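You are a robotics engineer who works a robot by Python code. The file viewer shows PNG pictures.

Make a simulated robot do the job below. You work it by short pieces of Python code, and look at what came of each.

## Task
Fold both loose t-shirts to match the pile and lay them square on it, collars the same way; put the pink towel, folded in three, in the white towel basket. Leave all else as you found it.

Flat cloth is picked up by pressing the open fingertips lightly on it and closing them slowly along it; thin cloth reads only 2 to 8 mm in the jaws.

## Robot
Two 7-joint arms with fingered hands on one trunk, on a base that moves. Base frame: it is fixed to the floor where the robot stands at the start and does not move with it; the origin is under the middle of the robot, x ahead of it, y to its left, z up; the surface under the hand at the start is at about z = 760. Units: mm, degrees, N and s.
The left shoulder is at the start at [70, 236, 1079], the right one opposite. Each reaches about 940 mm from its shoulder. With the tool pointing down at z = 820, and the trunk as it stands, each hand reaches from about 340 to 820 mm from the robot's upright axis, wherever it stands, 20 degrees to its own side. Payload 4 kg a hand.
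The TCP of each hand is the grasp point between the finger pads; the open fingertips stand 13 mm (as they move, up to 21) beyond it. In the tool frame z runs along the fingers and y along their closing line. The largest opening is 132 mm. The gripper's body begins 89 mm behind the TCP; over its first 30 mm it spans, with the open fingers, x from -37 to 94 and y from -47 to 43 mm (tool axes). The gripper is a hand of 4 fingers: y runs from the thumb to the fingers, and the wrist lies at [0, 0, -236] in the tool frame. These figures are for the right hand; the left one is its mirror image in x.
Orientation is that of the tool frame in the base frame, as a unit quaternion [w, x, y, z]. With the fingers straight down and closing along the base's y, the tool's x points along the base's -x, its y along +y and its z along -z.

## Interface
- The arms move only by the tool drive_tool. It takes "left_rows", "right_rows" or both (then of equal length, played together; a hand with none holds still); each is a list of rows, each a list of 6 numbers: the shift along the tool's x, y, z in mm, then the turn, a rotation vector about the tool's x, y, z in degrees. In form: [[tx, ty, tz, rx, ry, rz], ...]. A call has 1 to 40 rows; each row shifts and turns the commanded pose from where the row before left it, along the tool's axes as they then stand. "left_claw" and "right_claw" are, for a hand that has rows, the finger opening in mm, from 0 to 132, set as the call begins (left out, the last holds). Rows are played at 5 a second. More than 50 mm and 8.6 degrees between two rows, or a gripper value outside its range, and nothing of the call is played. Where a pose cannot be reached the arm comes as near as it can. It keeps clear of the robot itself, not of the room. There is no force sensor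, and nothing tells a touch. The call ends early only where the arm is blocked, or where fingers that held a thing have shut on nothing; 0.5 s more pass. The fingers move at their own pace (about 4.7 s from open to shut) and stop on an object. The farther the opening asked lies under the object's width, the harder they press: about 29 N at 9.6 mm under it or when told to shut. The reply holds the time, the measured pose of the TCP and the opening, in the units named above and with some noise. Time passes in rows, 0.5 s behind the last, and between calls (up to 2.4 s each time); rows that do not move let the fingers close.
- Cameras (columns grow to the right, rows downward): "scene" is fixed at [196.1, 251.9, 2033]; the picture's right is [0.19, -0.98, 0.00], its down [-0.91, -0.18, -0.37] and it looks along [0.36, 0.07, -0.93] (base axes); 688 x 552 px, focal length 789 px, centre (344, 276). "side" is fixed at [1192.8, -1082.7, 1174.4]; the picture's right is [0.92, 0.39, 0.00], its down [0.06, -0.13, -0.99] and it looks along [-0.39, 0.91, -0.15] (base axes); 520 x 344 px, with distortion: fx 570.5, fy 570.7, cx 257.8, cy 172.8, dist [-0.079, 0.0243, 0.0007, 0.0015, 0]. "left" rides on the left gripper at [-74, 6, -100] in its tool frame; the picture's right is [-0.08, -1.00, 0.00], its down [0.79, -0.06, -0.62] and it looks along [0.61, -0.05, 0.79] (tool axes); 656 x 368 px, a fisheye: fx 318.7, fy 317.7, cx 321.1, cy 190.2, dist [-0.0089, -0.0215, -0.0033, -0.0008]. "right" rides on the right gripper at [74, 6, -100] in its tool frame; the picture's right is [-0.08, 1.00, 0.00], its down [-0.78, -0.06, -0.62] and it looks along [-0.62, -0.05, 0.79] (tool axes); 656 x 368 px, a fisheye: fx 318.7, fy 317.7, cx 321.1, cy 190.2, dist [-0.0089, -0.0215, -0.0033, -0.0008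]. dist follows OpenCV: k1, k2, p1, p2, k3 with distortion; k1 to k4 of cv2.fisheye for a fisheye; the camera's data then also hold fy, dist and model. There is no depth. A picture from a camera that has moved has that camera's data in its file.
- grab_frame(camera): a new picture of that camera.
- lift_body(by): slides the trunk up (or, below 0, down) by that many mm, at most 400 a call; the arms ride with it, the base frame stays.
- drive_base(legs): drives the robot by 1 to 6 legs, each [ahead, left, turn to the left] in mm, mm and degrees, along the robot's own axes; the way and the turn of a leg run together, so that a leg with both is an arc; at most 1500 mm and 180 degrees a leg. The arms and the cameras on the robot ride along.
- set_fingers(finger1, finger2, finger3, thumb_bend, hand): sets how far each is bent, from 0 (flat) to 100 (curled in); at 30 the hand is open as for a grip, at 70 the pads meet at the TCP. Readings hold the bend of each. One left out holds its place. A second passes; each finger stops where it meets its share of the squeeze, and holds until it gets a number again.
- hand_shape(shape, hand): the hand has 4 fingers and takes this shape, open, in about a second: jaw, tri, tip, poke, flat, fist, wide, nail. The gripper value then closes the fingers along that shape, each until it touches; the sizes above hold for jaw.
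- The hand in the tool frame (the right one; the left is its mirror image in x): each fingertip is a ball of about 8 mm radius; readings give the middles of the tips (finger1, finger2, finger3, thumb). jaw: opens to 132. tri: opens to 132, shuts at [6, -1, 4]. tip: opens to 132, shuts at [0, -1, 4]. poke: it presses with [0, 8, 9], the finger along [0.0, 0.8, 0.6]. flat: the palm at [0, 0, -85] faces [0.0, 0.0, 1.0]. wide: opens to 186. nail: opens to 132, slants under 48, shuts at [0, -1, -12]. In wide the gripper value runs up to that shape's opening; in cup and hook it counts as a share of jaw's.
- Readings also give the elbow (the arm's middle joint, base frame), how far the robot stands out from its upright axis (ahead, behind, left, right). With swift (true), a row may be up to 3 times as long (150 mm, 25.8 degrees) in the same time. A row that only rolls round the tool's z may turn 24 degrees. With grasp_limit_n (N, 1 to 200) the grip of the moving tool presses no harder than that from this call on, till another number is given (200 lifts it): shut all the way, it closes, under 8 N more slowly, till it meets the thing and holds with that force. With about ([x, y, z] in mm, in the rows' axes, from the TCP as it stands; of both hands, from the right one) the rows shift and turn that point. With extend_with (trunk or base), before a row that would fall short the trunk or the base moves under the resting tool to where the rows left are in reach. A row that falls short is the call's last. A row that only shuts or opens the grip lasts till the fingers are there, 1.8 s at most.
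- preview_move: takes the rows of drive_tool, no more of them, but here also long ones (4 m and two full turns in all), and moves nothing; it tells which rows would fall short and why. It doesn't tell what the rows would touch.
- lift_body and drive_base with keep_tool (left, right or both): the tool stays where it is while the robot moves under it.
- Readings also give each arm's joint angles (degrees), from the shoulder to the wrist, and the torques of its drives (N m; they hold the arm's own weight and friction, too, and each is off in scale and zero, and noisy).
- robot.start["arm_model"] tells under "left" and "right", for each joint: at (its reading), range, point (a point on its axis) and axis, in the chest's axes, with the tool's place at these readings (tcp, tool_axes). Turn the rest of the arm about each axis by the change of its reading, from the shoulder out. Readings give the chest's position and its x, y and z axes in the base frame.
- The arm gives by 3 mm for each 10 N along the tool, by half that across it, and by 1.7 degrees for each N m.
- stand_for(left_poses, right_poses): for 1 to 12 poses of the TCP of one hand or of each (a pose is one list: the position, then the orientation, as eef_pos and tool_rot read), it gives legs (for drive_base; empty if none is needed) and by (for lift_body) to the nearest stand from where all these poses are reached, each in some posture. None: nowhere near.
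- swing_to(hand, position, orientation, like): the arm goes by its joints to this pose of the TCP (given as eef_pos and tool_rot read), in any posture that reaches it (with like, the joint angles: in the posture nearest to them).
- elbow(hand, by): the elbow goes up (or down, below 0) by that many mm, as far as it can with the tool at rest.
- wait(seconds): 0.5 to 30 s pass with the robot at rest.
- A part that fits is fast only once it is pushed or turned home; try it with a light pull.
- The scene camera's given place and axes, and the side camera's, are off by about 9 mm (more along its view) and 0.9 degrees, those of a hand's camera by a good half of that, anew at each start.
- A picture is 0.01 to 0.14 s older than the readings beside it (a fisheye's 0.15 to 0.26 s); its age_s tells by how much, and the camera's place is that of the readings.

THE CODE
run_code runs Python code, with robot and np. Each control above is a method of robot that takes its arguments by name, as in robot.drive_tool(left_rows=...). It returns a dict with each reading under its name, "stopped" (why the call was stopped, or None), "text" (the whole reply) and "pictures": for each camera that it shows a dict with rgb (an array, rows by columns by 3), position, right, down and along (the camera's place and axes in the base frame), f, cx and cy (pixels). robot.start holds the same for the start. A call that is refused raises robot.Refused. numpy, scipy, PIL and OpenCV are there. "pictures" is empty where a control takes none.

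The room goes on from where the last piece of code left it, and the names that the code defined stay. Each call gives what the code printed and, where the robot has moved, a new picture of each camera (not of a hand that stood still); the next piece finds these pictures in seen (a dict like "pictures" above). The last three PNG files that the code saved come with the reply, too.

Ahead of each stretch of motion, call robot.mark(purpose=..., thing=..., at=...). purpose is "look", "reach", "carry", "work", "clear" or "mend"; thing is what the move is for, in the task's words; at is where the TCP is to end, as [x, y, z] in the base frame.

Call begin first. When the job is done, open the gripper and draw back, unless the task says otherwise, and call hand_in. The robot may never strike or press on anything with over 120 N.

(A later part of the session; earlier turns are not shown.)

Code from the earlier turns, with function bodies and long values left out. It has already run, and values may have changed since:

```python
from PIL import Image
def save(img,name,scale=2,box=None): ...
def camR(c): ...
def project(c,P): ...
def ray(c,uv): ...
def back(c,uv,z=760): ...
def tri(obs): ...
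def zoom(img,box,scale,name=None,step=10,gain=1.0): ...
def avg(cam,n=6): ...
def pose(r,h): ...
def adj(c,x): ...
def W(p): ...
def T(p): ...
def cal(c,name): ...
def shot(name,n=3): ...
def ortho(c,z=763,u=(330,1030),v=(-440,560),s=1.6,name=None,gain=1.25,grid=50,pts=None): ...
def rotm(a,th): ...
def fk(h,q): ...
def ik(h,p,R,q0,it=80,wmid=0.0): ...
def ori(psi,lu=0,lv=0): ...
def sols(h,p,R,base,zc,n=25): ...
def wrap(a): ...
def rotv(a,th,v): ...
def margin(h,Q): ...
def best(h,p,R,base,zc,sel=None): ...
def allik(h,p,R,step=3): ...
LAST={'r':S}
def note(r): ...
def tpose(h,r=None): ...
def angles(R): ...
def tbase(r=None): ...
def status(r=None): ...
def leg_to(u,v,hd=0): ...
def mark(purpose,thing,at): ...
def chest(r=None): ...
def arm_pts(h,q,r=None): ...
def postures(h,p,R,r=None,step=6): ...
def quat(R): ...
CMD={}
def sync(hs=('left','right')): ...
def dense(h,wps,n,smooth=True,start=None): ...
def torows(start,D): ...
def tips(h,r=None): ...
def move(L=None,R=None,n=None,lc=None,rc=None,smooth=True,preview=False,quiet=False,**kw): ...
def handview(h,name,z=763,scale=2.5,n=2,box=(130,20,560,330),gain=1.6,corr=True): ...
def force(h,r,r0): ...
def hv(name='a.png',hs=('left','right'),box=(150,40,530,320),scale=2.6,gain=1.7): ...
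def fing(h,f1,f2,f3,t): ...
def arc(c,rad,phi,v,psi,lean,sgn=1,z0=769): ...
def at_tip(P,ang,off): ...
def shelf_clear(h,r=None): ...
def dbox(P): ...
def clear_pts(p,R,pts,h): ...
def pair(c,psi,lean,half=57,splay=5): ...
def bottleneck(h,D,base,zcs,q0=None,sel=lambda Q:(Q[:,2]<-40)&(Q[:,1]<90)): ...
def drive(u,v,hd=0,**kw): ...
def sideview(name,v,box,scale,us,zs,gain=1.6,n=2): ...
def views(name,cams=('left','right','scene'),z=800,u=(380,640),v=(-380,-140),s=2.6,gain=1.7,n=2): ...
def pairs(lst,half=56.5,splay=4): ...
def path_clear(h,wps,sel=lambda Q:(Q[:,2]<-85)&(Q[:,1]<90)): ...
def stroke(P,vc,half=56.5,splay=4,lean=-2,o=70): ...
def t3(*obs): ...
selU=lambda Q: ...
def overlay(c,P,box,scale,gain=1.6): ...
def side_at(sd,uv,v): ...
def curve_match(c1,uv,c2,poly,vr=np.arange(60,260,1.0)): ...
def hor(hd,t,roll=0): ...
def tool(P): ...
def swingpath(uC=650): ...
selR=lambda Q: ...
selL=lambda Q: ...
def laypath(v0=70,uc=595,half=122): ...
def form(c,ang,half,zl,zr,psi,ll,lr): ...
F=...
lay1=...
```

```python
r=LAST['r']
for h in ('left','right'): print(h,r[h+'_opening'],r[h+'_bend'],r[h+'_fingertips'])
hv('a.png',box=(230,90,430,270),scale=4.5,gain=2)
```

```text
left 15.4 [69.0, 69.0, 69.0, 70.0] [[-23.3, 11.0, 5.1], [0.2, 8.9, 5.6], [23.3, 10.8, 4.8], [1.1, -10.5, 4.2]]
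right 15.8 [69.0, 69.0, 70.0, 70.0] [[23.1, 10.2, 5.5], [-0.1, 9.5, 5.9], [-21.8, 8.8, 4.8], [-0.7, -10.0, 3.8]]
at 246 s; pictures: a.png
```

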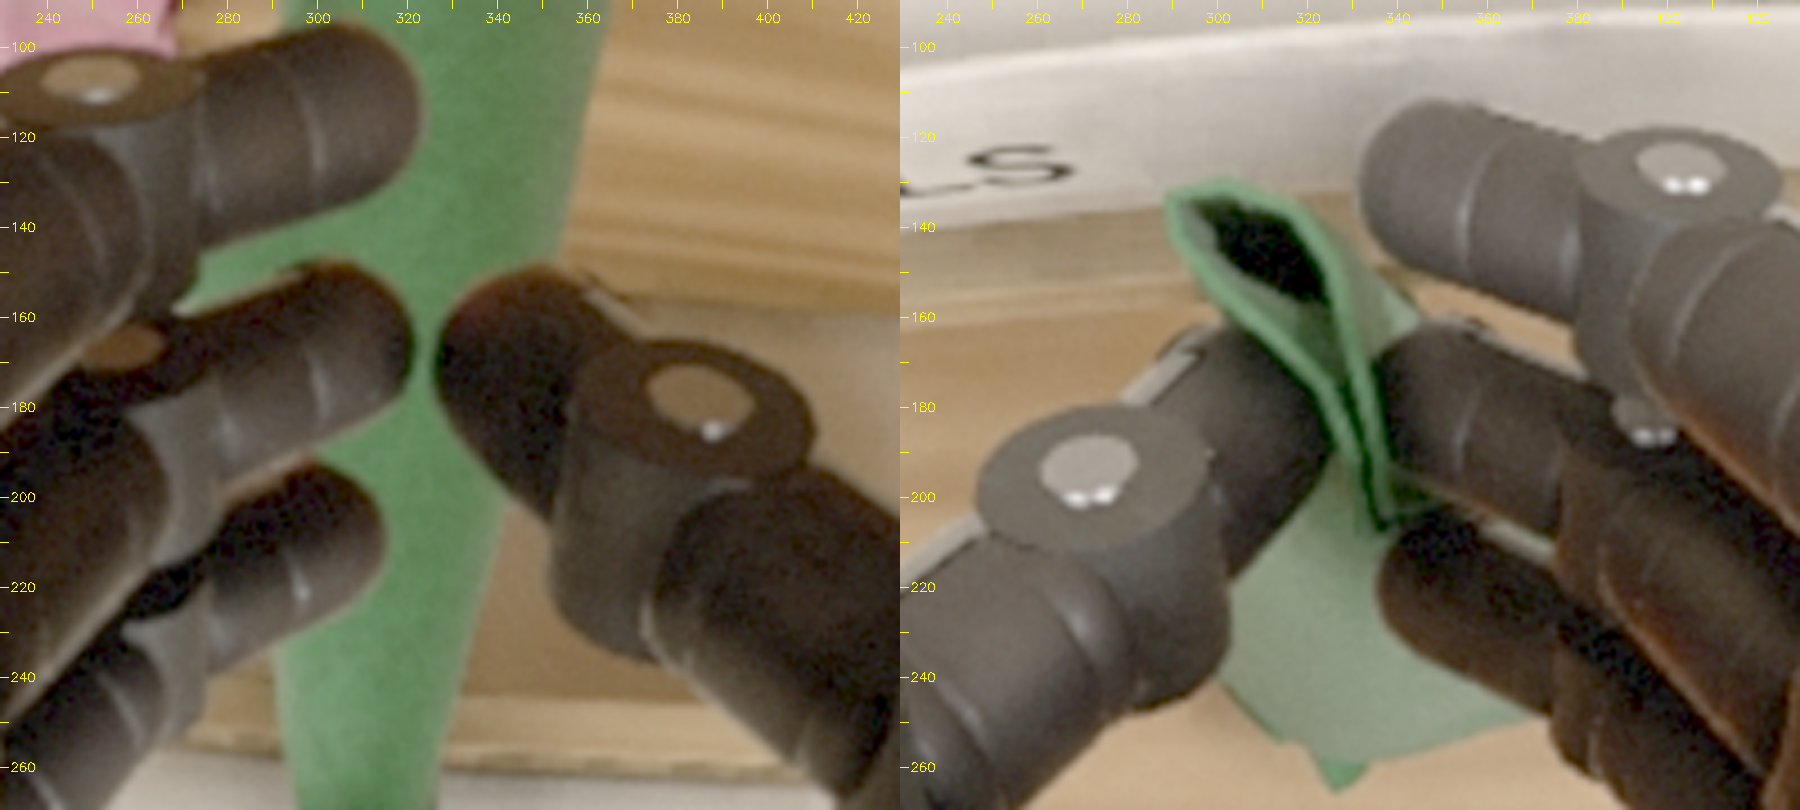

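```python
mark('mend','green t-shirt',tpose('left')[0])
r=note(robot.set_fingers(finger2=73,thumb_bend=73,hand='left')); print(r['left_opening'],r['left_bend'],r['left_fingertips'],r['stopped'])
hv('a.png',hs=('left',),box=(230,90,430,270),scale=4.5,gain=2)
```

```text
13.9 [69.0, 71.0, 69.0, 71.0] [[-23.3, 11.0, 5.1], [0.0, 6.8, 3.8], [23.3, 10.8, 4.8], [0.0, -6.9, 2.3]] None
at 247 s; pictures: scene, side, a.png
```

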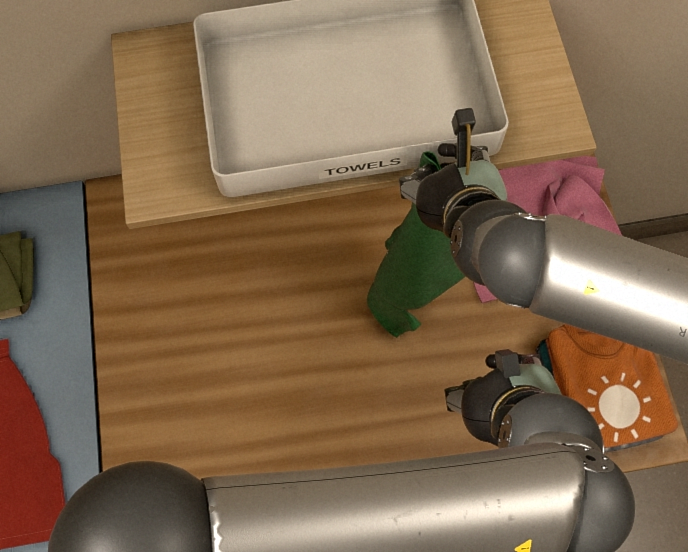

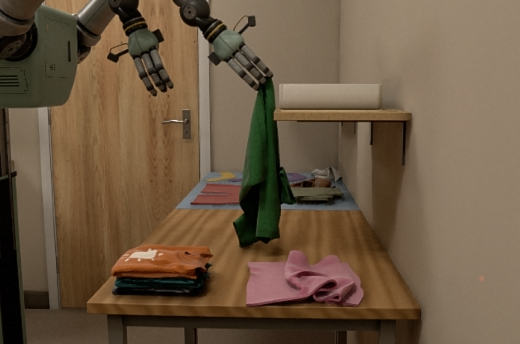

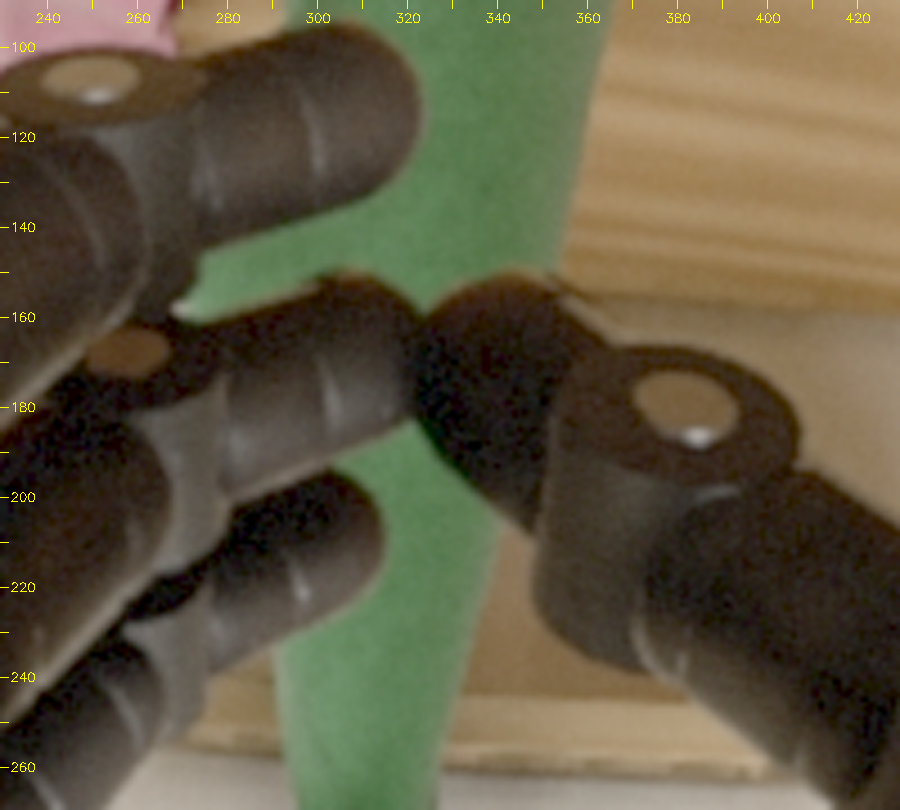

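```python
r=note(robot.set_fingers(finger2=71,thumb_bend=71,hand='right')); print(r['right_opening'],r['right_bend'],r['right_fingertips'],r['stopped'])
hv('a.png',hs=('right',),box=(230,90,430,270),scale=4.5,gain=2)
b=tbase(); print(b)
wp=[(625,40,1255,230,-32,4),(575,70,1262,172,-14,6),(548,80,1260,118,-2,-10),(546,80,1262,76,10,-28),(556,80,1268,40,16,-42)]
Lw=[(460,130,1160,255,-26,18),(490,230,1110,235,-28,36),(530,285,1080,218,-27,50),(565,275,1068,203,-23,59),(582,225,1066)+hor(-74,66,172)]
move(L=Lw,R=wp,n=[8,9,8,7,6],preview=True)
```

```text
15.2 [69.0, 69.0, 70.0, 70.0] [[23.1, 10.2, 5.5], [0.4, 8.9, 4.3], [-21.8, 8.8, 4.8], [-0.3, -9.9, 3.4]] None
[-20.2 151.   -0.4]
left rows 38 max step 17.8 2.7
right rows 38 max step 14.3 7.6
every row is in reach
at 248 s; pictures: scene, side, a.png
```

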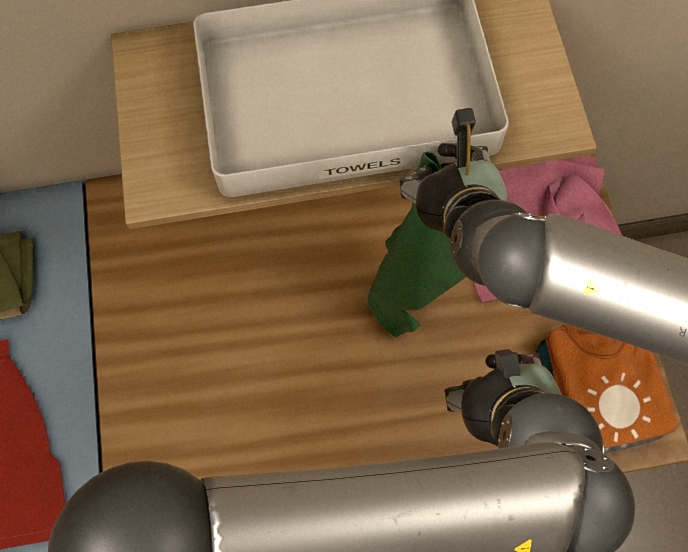

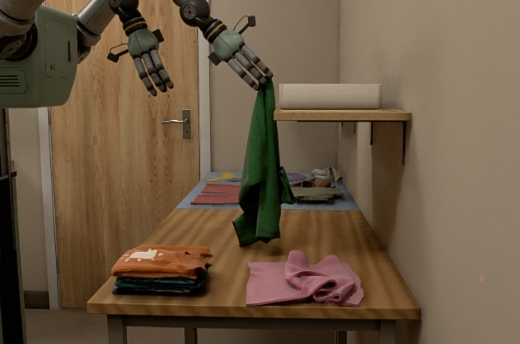

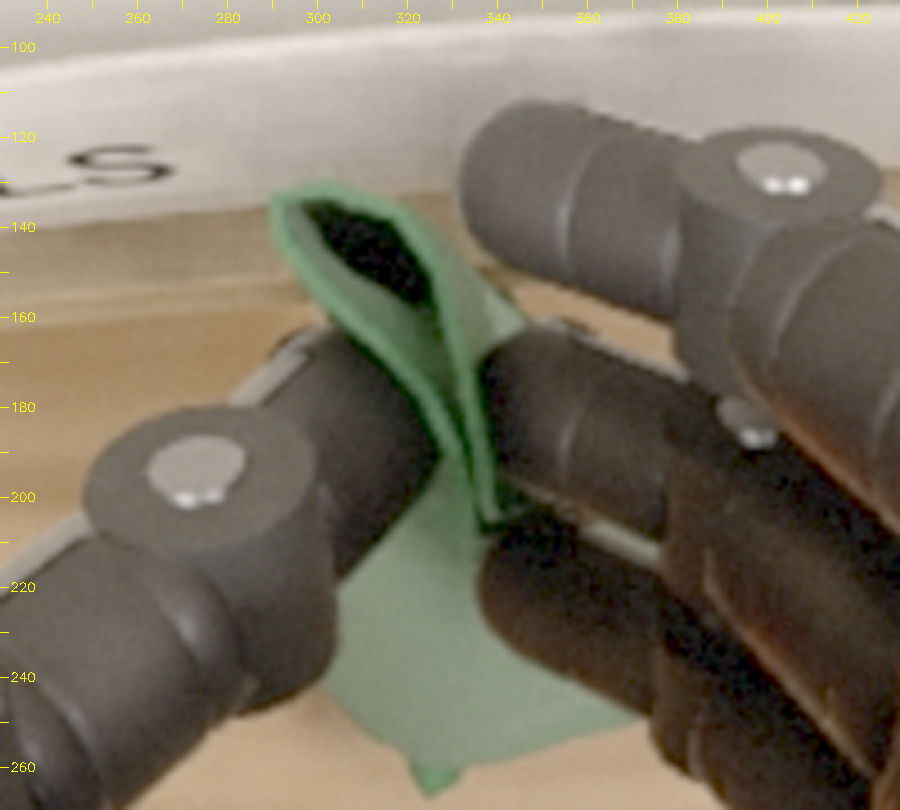

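```python
CMD['left'][3]=270.; CMD['right'][3]=270.
Lw[-1]=(578,245,1068)+hor(-74,66,172)
mark('mend','green t-shirt',Lw[-1][:3])
r=move(L=Lw,R=wp,n=[8,9,8,7,6],lc=48)
```

```text
["left joints allow a turn about the tool's z of: [160.0, -210.0]", "right joints allow a turn about the tool's z of: [70.0, -330.0]"]
left at [ 578.2  243.5 1068.2] [-171.8  -18.3   63.2] err [ 0.2 -1.5  0.2] open 47.7 q [  95.   56. -121.  102.   -2.   25.  -24.] tip z [1033.4 1053.8 1074.9 1063.2]
right at [ 557.1   80.  1268.4] [ 39.9  15.5 -42.2] err [1.1 0.  0.4] open 15.2 q [ 116.   31. -103.   73.  -71.   62.  107.] tip z [1274.3 1259.7 1244.6 1255.4]
at 257 s; pictures: scene, right, left, side
```

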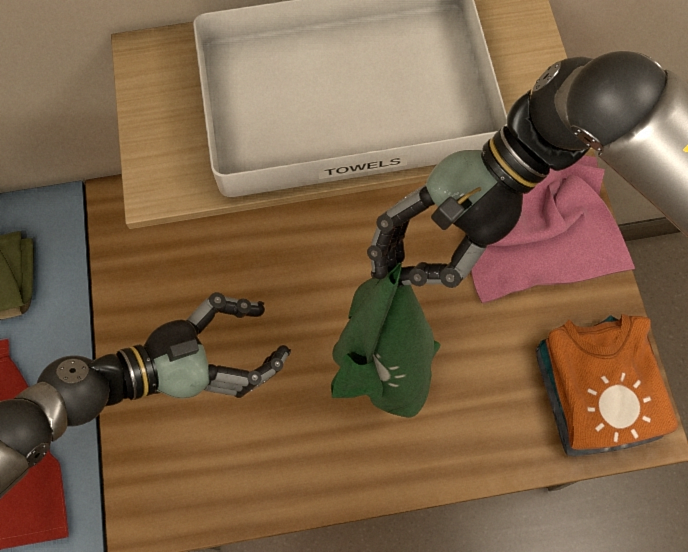

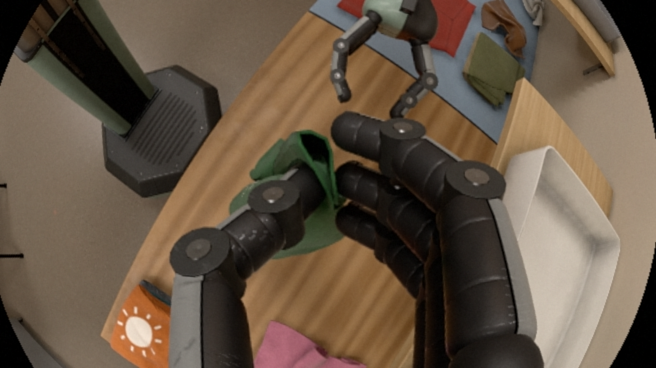

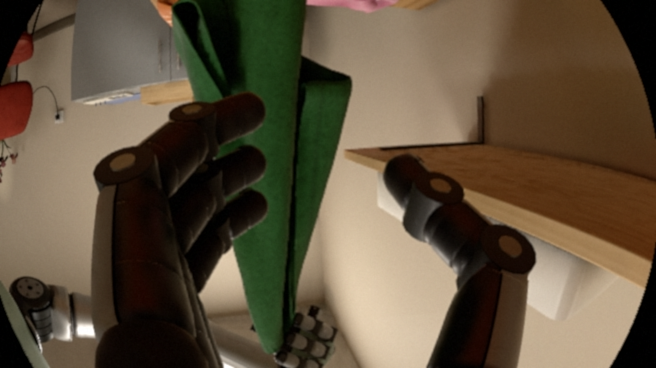

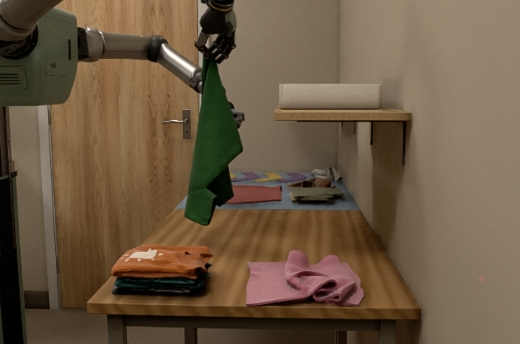

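```python
sc=shot('scene',1); lc_=shot('left',1); sd=shot('side',1)
A=zoom(sc['rgb'],(290,220,460,420),5.5,None,step=10,gain=1.7)
B=zoom(lc_['rgb'],(190,0,410,275),4,None,step=10,gain=2)
Image.fromarray(np.hstack([A[:1100],B[:1100]])).save('a.png')
```

```text
at 259 s; pictures: a.png
```

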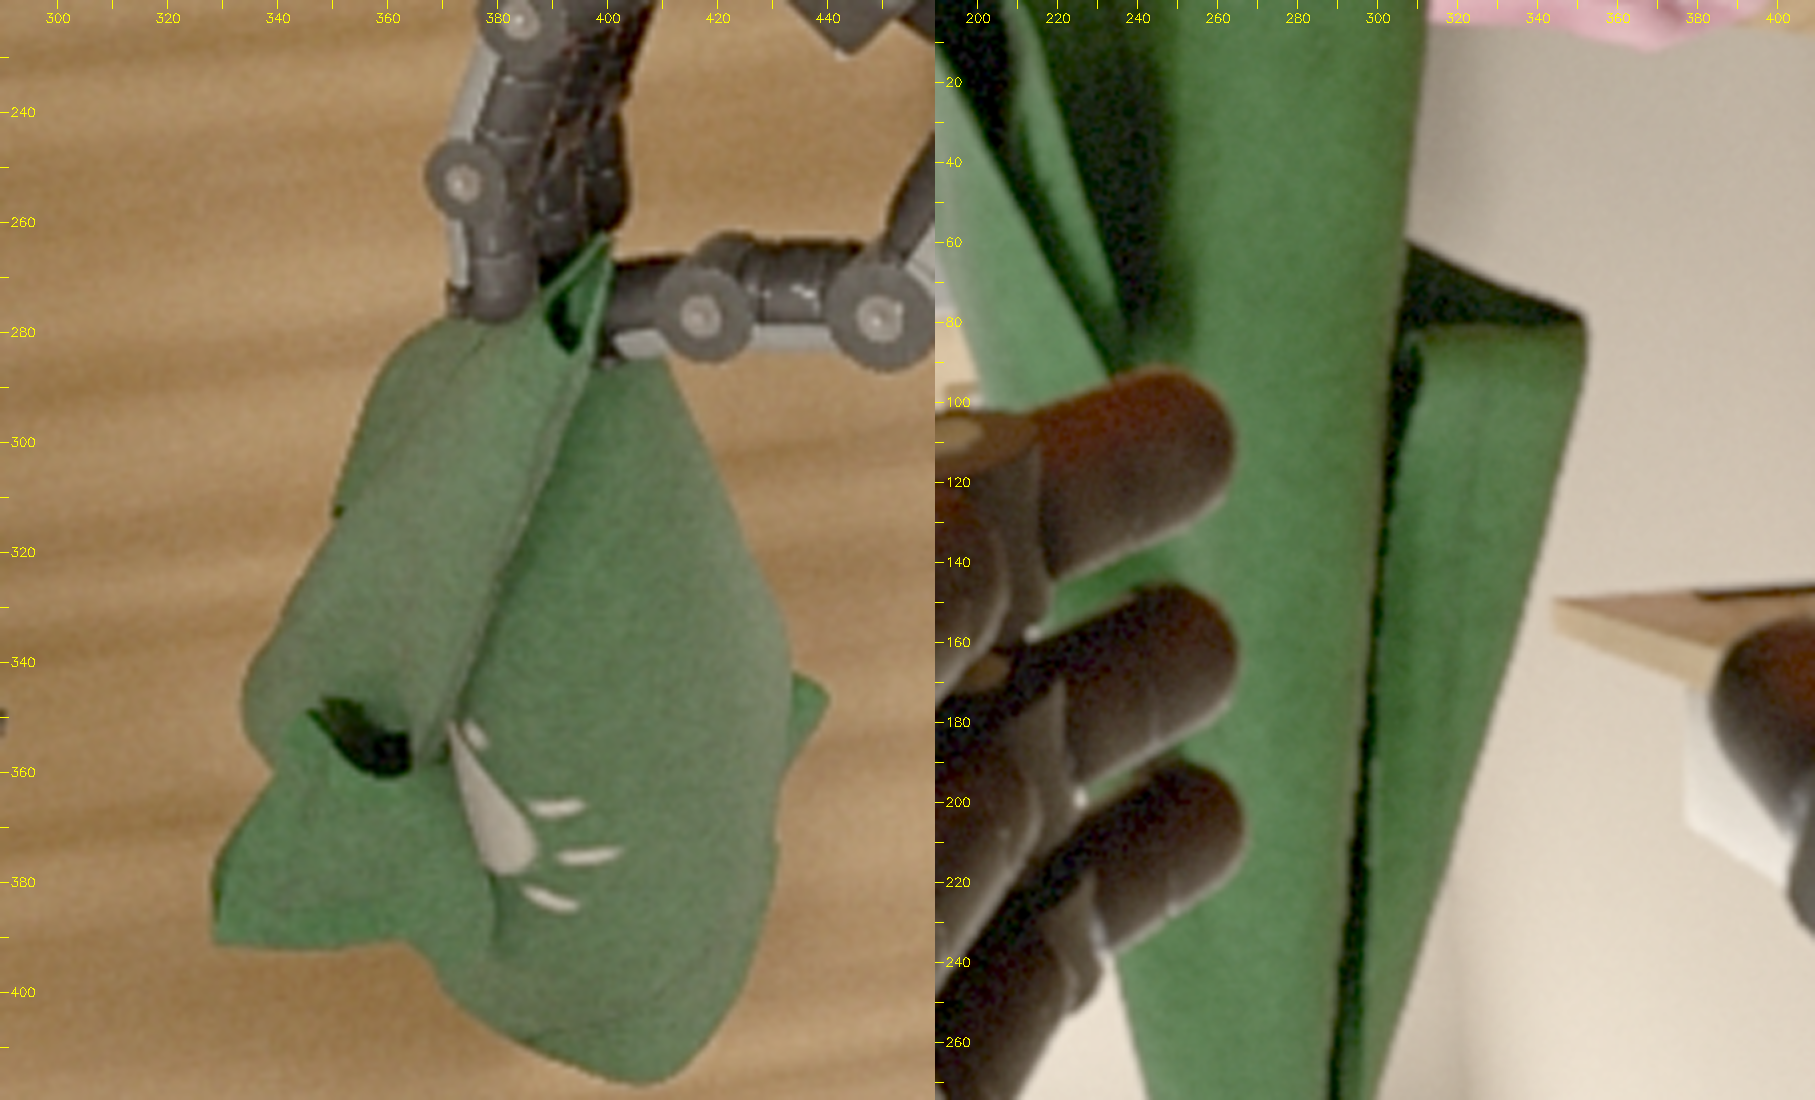

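```python
sc=shot('scene',2); lc_=shot('left',2); sd=shot('side',2); rc_=shot('right',2)
A=zoom(sc['rgb'],(320,250,420,370),8,None,step=5,gain=1.9)
B=zoom(lc_['rgb'],(240,30,380,190),6,None,step=10,gain=2.6)
Image.fromarray(np.hstack([A,B])).save('a.png')
A=zoom(sd['rgb'],(170,40,270,240),5,None,step=10,gain=1.9)
B=zoom(rc_['rgb'],(210,100,400,300),5,None,step=10,gain=2.2)
Image.fromarray(np.hstack([A,B])).save('b.png')
print(t3((sc,(351,313)),(lc_,(308,86))), t3((sd,(243,150)),(lc_,(352,80))))
```

```text
(array([ 601.7,  123.5, 1020.5]), array([1.5, 1.5])) (array([ 639.9,  116.7, 1015.6]), array([1.8, 1.8]))
at 259 s; pictures: a.png, b.png
```

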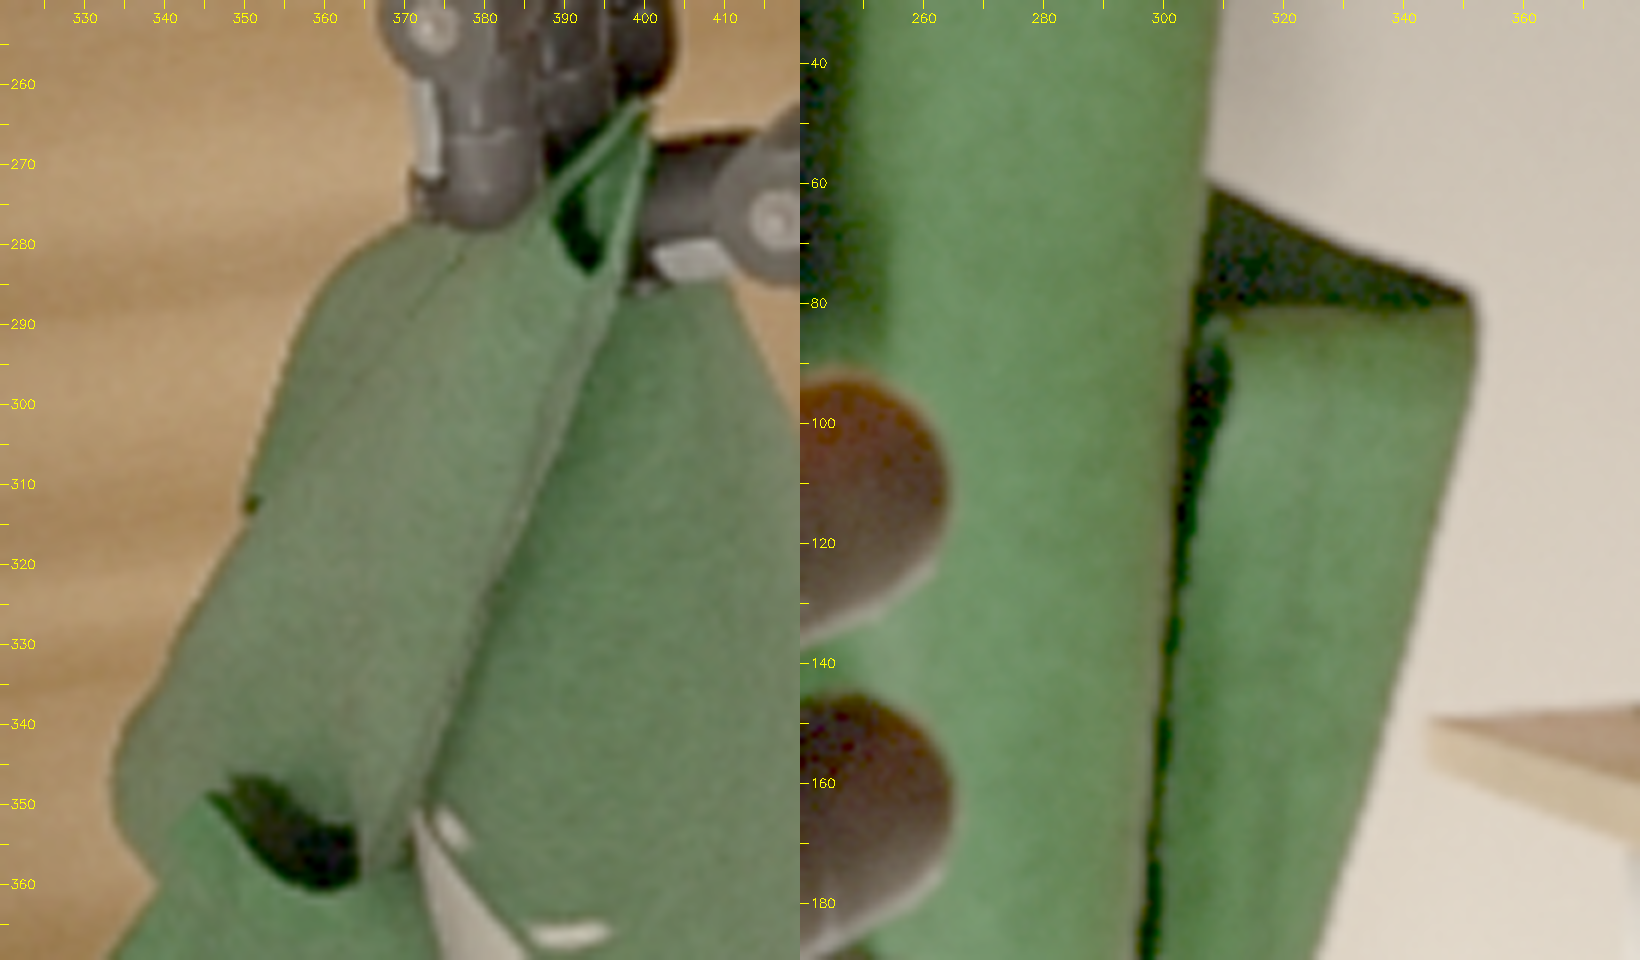

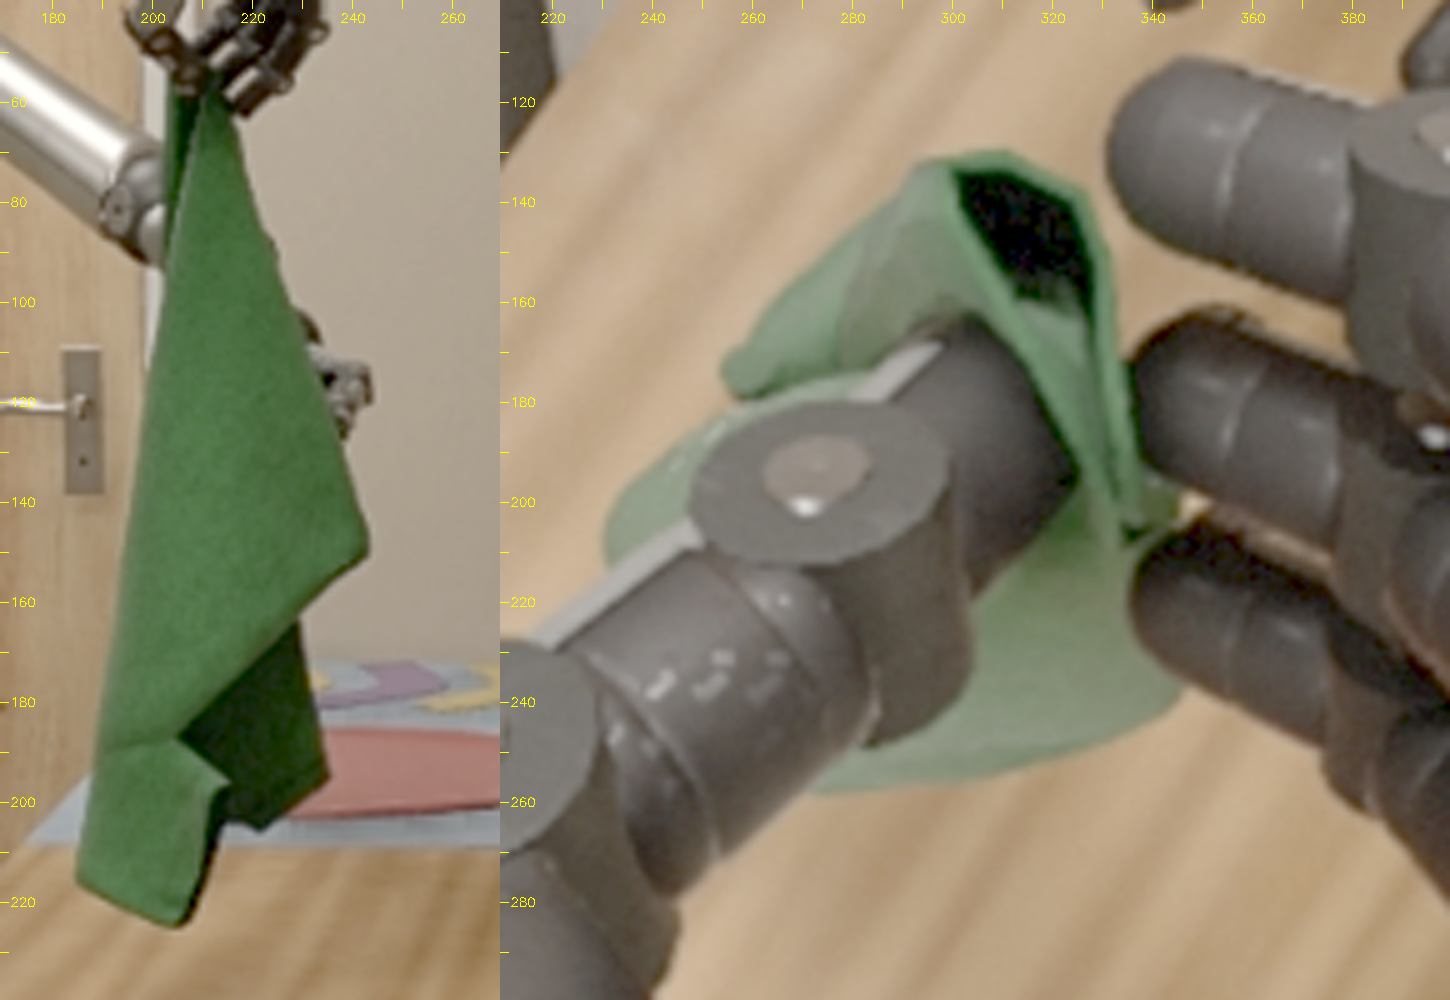

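```python
r=move(R=[(552,80,1266,42,0,-14)],n=[6])
```

```text
["right joints allow a turn about the tool's z of: [60.0, -310.0]"]
right at [ 551.7   79.3 1266.6] [ 41.9  -0.1 -13.9] err [-0.3 -0.7  0.6] open 15.2 q [ 132.   21. -115.   84.  -71.   46.  115.] tip z [1259.  1255.9 1251.5 1253.6]
at 262 s; pictures: scene, right, side
```

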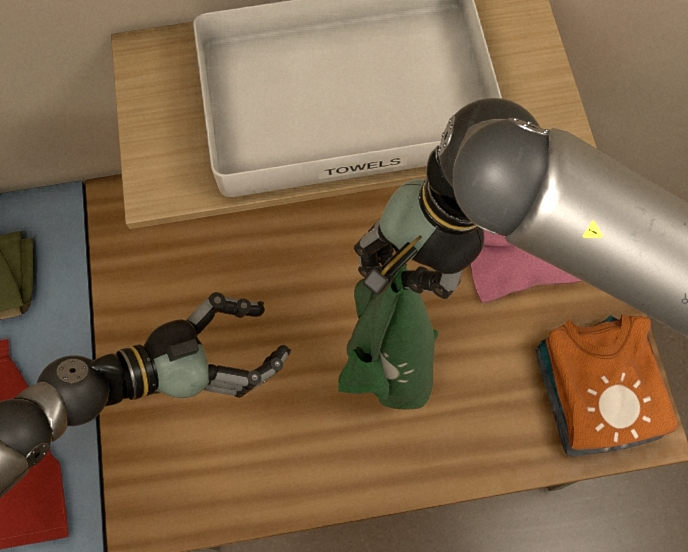

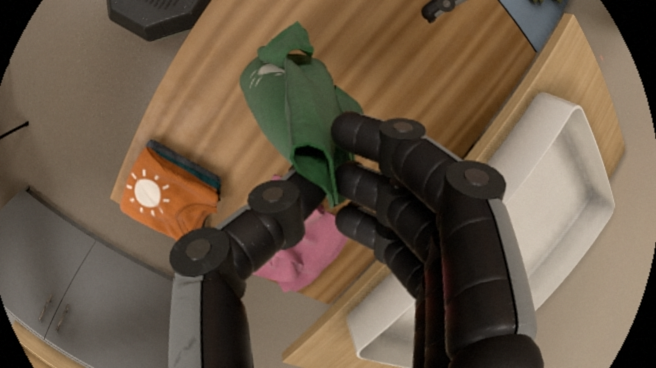

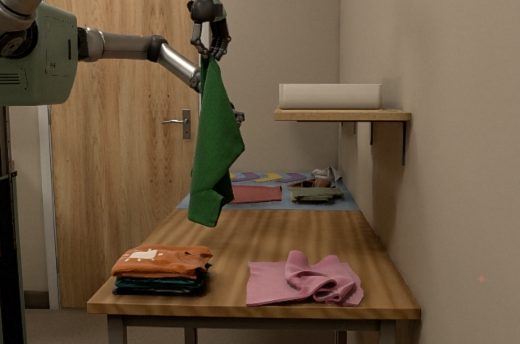

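```python
sc=shot('scene',1); lc_=shot('left',1); sd=shot('side',1)
A=zoom(sc['rgb'],(290,220,460,420),5.5,None,step=10,gain=1.7)
B=zoom(lc_['rgb'],(190,0,410,275),4,None,step=10,gain=2.2)
Image.fromarray(np.hstack([A[:1100],B[:1100]])).save('a.png')
```

```text
at 264 s; pictures: a.png
```

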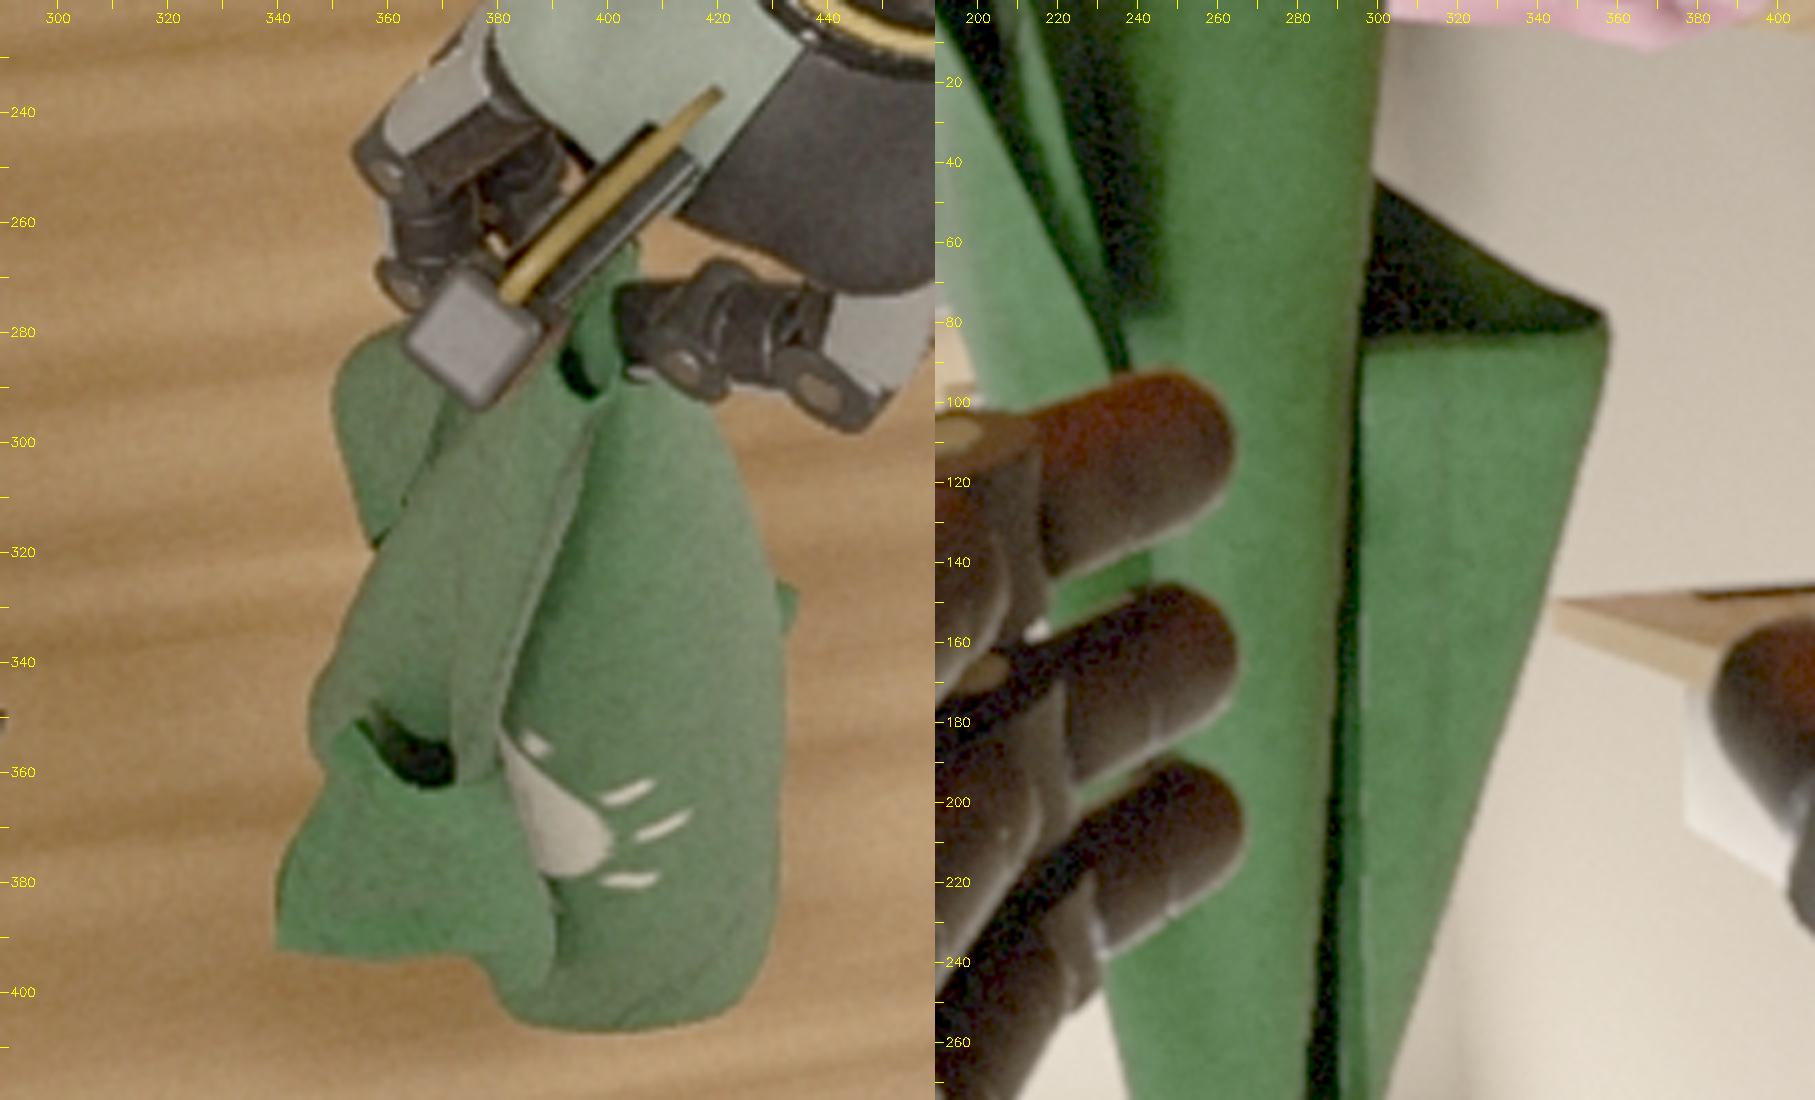

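```python
wR=[(552,80,1268,30,12,-46),(552,80,1270,18,16,-78)]
move(R=wR,n=[6,6],preview=True)
for w in wR: print(best('right',w[:3],ori(*w[3:]),tbase(),1321))
print(path_clear('right',wR,lambda Q:Q[:,6]>0))
```

```text
right rows 12 max step 0.3 6.4
every row is in reach
(35, [120, 36, -112, 81, -48, 62, 132], [308, -265, 1463])
(34, [83, 46, -70, 82, -50, 61, 138], [306, -315, 1298])
[175.4, 140.9]
at 264 s; pictures: scene, side
```

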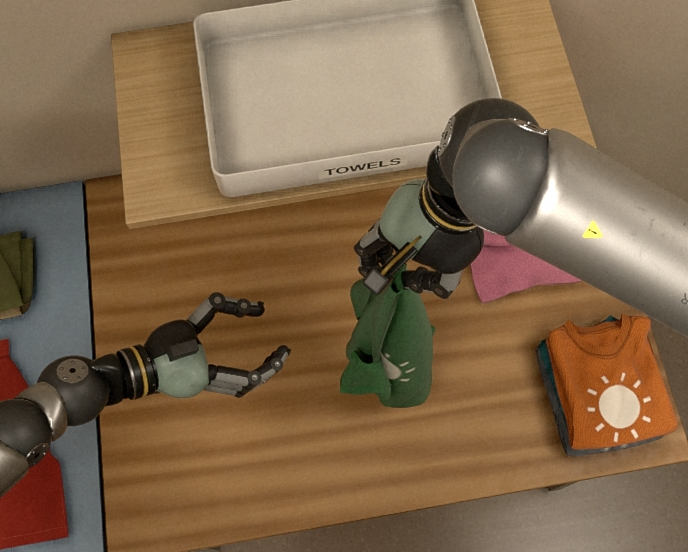

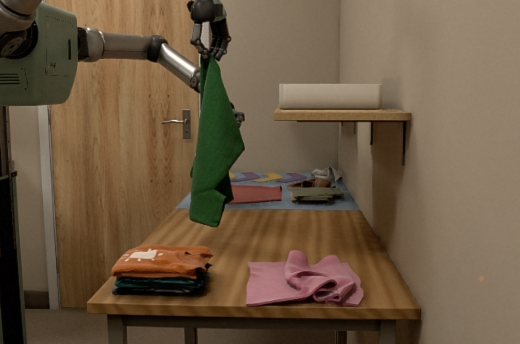

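```python
r=move(R=wR,n=[6,6])
```

```text
["right joints allow a turn about the tool's z of: [50.0, -360.0]"]
right at [ 552.4   78.1 1270.3] [ 18.   15.8 -78.2] err [ 0.4 -1.9  0.3] open 15.2 q [ 85.  50. -76.  87. -39.  61. 145.] tip z [1285.1 1262.9 1241.1 1260.5]
at 267 s; pictures: scene, right, side
```

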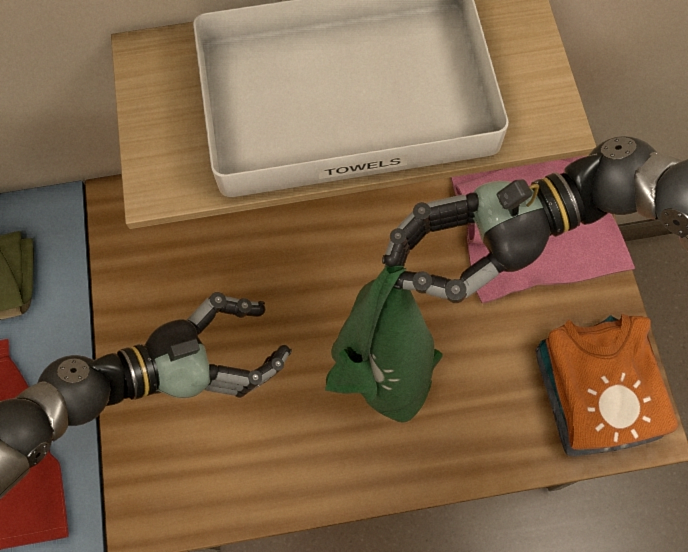

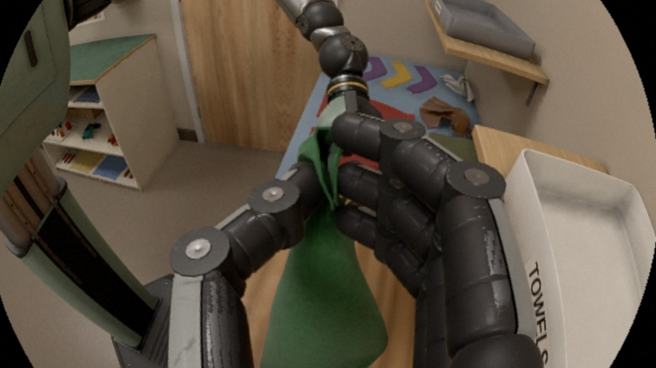

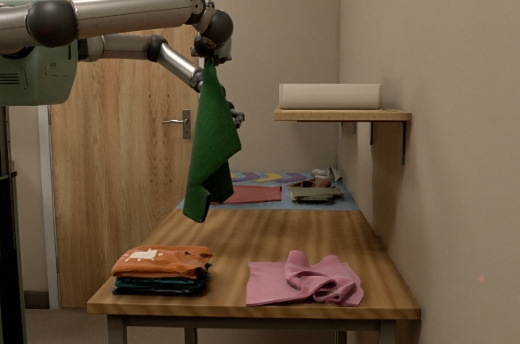

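```python
sc=shot('scene',1); lc_=shot('left',1); sd=shot('side',1)
A=zoom(sc['rgb'],(290,220,460,420),5.5,None,step=10,gain=1.7)
B=zoom(lc_['rgb'],(190,0,410,275),4,None,step=10,gain=2.2)
Image.fromarray(np.hstack([A[:1100],B[:1100]])).save('a.png')
```

```text
at 268 s; pictures: a.png
```

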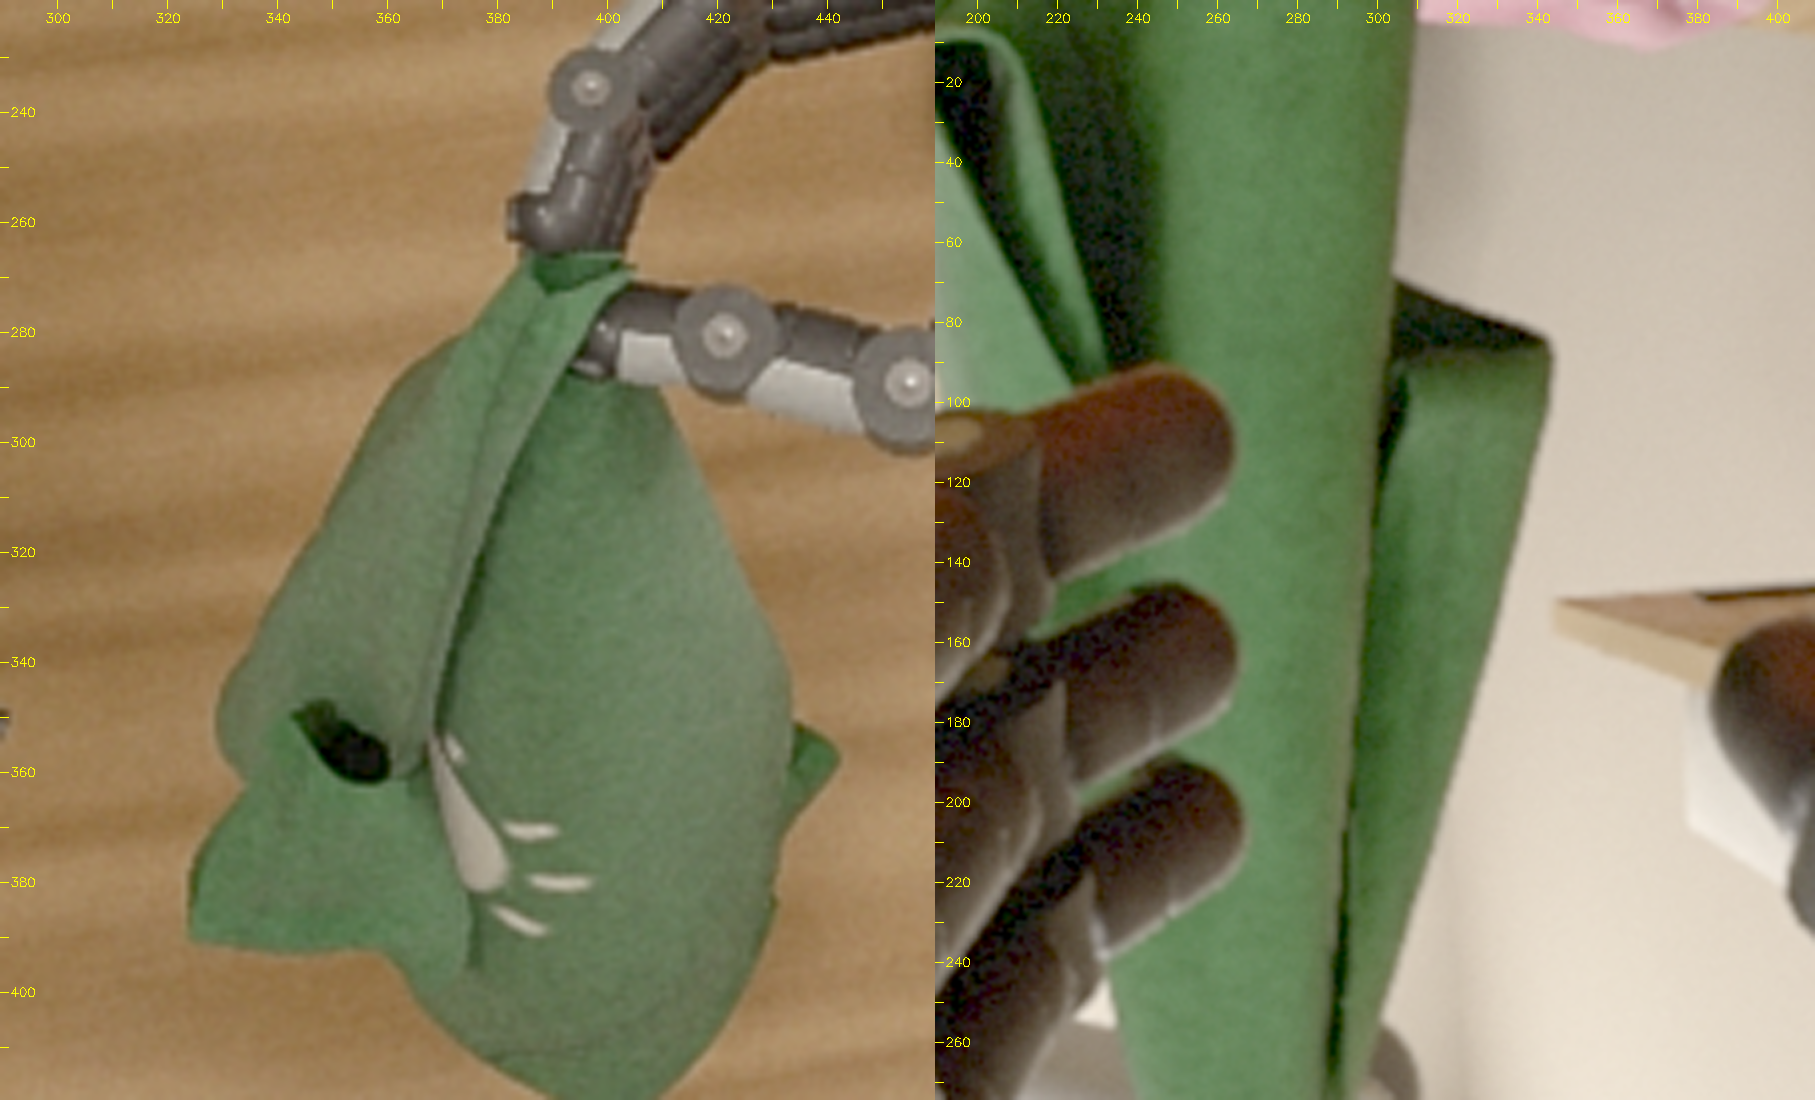

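```python
wR=[(535,70,1270,48,24,-58),(515,62,1270,80,30,-36)]
wL=[(580,250,1068)+hor(-85,66,175),(578,240,1066)+hor(-95,66,180)]
print(wL)
move(L=wL,R=wR,n=[6,6],preview=True)
for w in wR: print(best('right',w[:3],ori(*w[3:]),tbase(),1321))
print(path_clear('right',wR,lambda Q:Q[:,6]>0), path_clear('left',wL,selL))
```

```text
[(580, 250, 1068, 180, np.float64(-5.752279021345437), np.float64(65.74885007405521)), (578, 240, 1066, 175, np.float64(5.752279021345443), np.float64(65.74885007405521))]
left rows 12 max step 2.9 1.8
right rows 12 max step 3.7 5.6
every row is in reach
(39, [112, 39, -108, 78, -43, 74, 117], [314, -284, 1419])
(15, [127, 19, -132, 69, -59, 89, 69], [324, -179, 1508])
[164.5, 184.8] [108.0, 89.0]
at 268 s; pictures: scene, side
```

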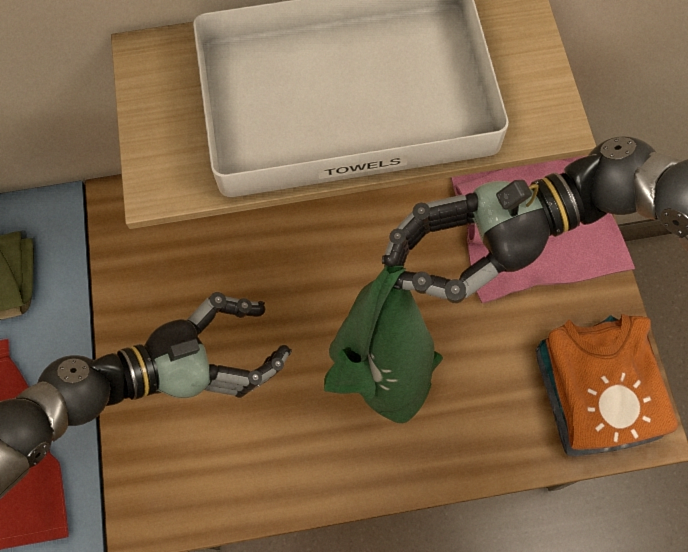

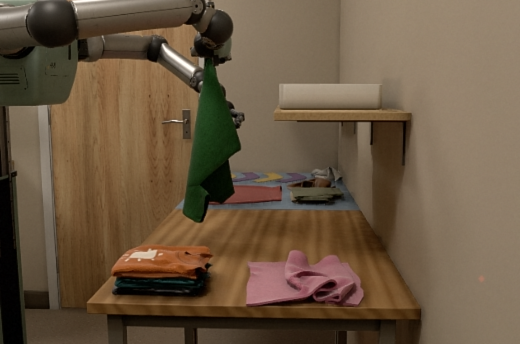

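```python
CMD['left'][3]=188.
wL=[(560,250,1066)+hor(-85,66,175),(540,240,1062)+hor(-95,66,180)]
r=move(L=wL,R=wR,n=[6,6],lc=60)
```

```text
["left joints allow a turn about the tool's z of: [160.0, -230.0]", "right joints allow a turn about the tool's z of: [130.0, -300.0]"]
left at [ 540.4  239.  1061.8] [174.8   5.7  65.5] err [ 0.4 -1.  -0.2] open 59.1 q [  96.   50. -122.   93.   -7.   48.  -26.] tip z [1031.  1052.  1073.  1052.8]
right at [ 515.1   61.  1270.1] [ 79.7  29.6 -36.3] err [ 0.1 -1.   0.1] open 15.4 q [ 129.   26. -131.   77.  -44.   84.   85.] tip z [1276.  1263.6 1250.9 1255.3]
at 271 s; pictures: scene, right, left, side
```

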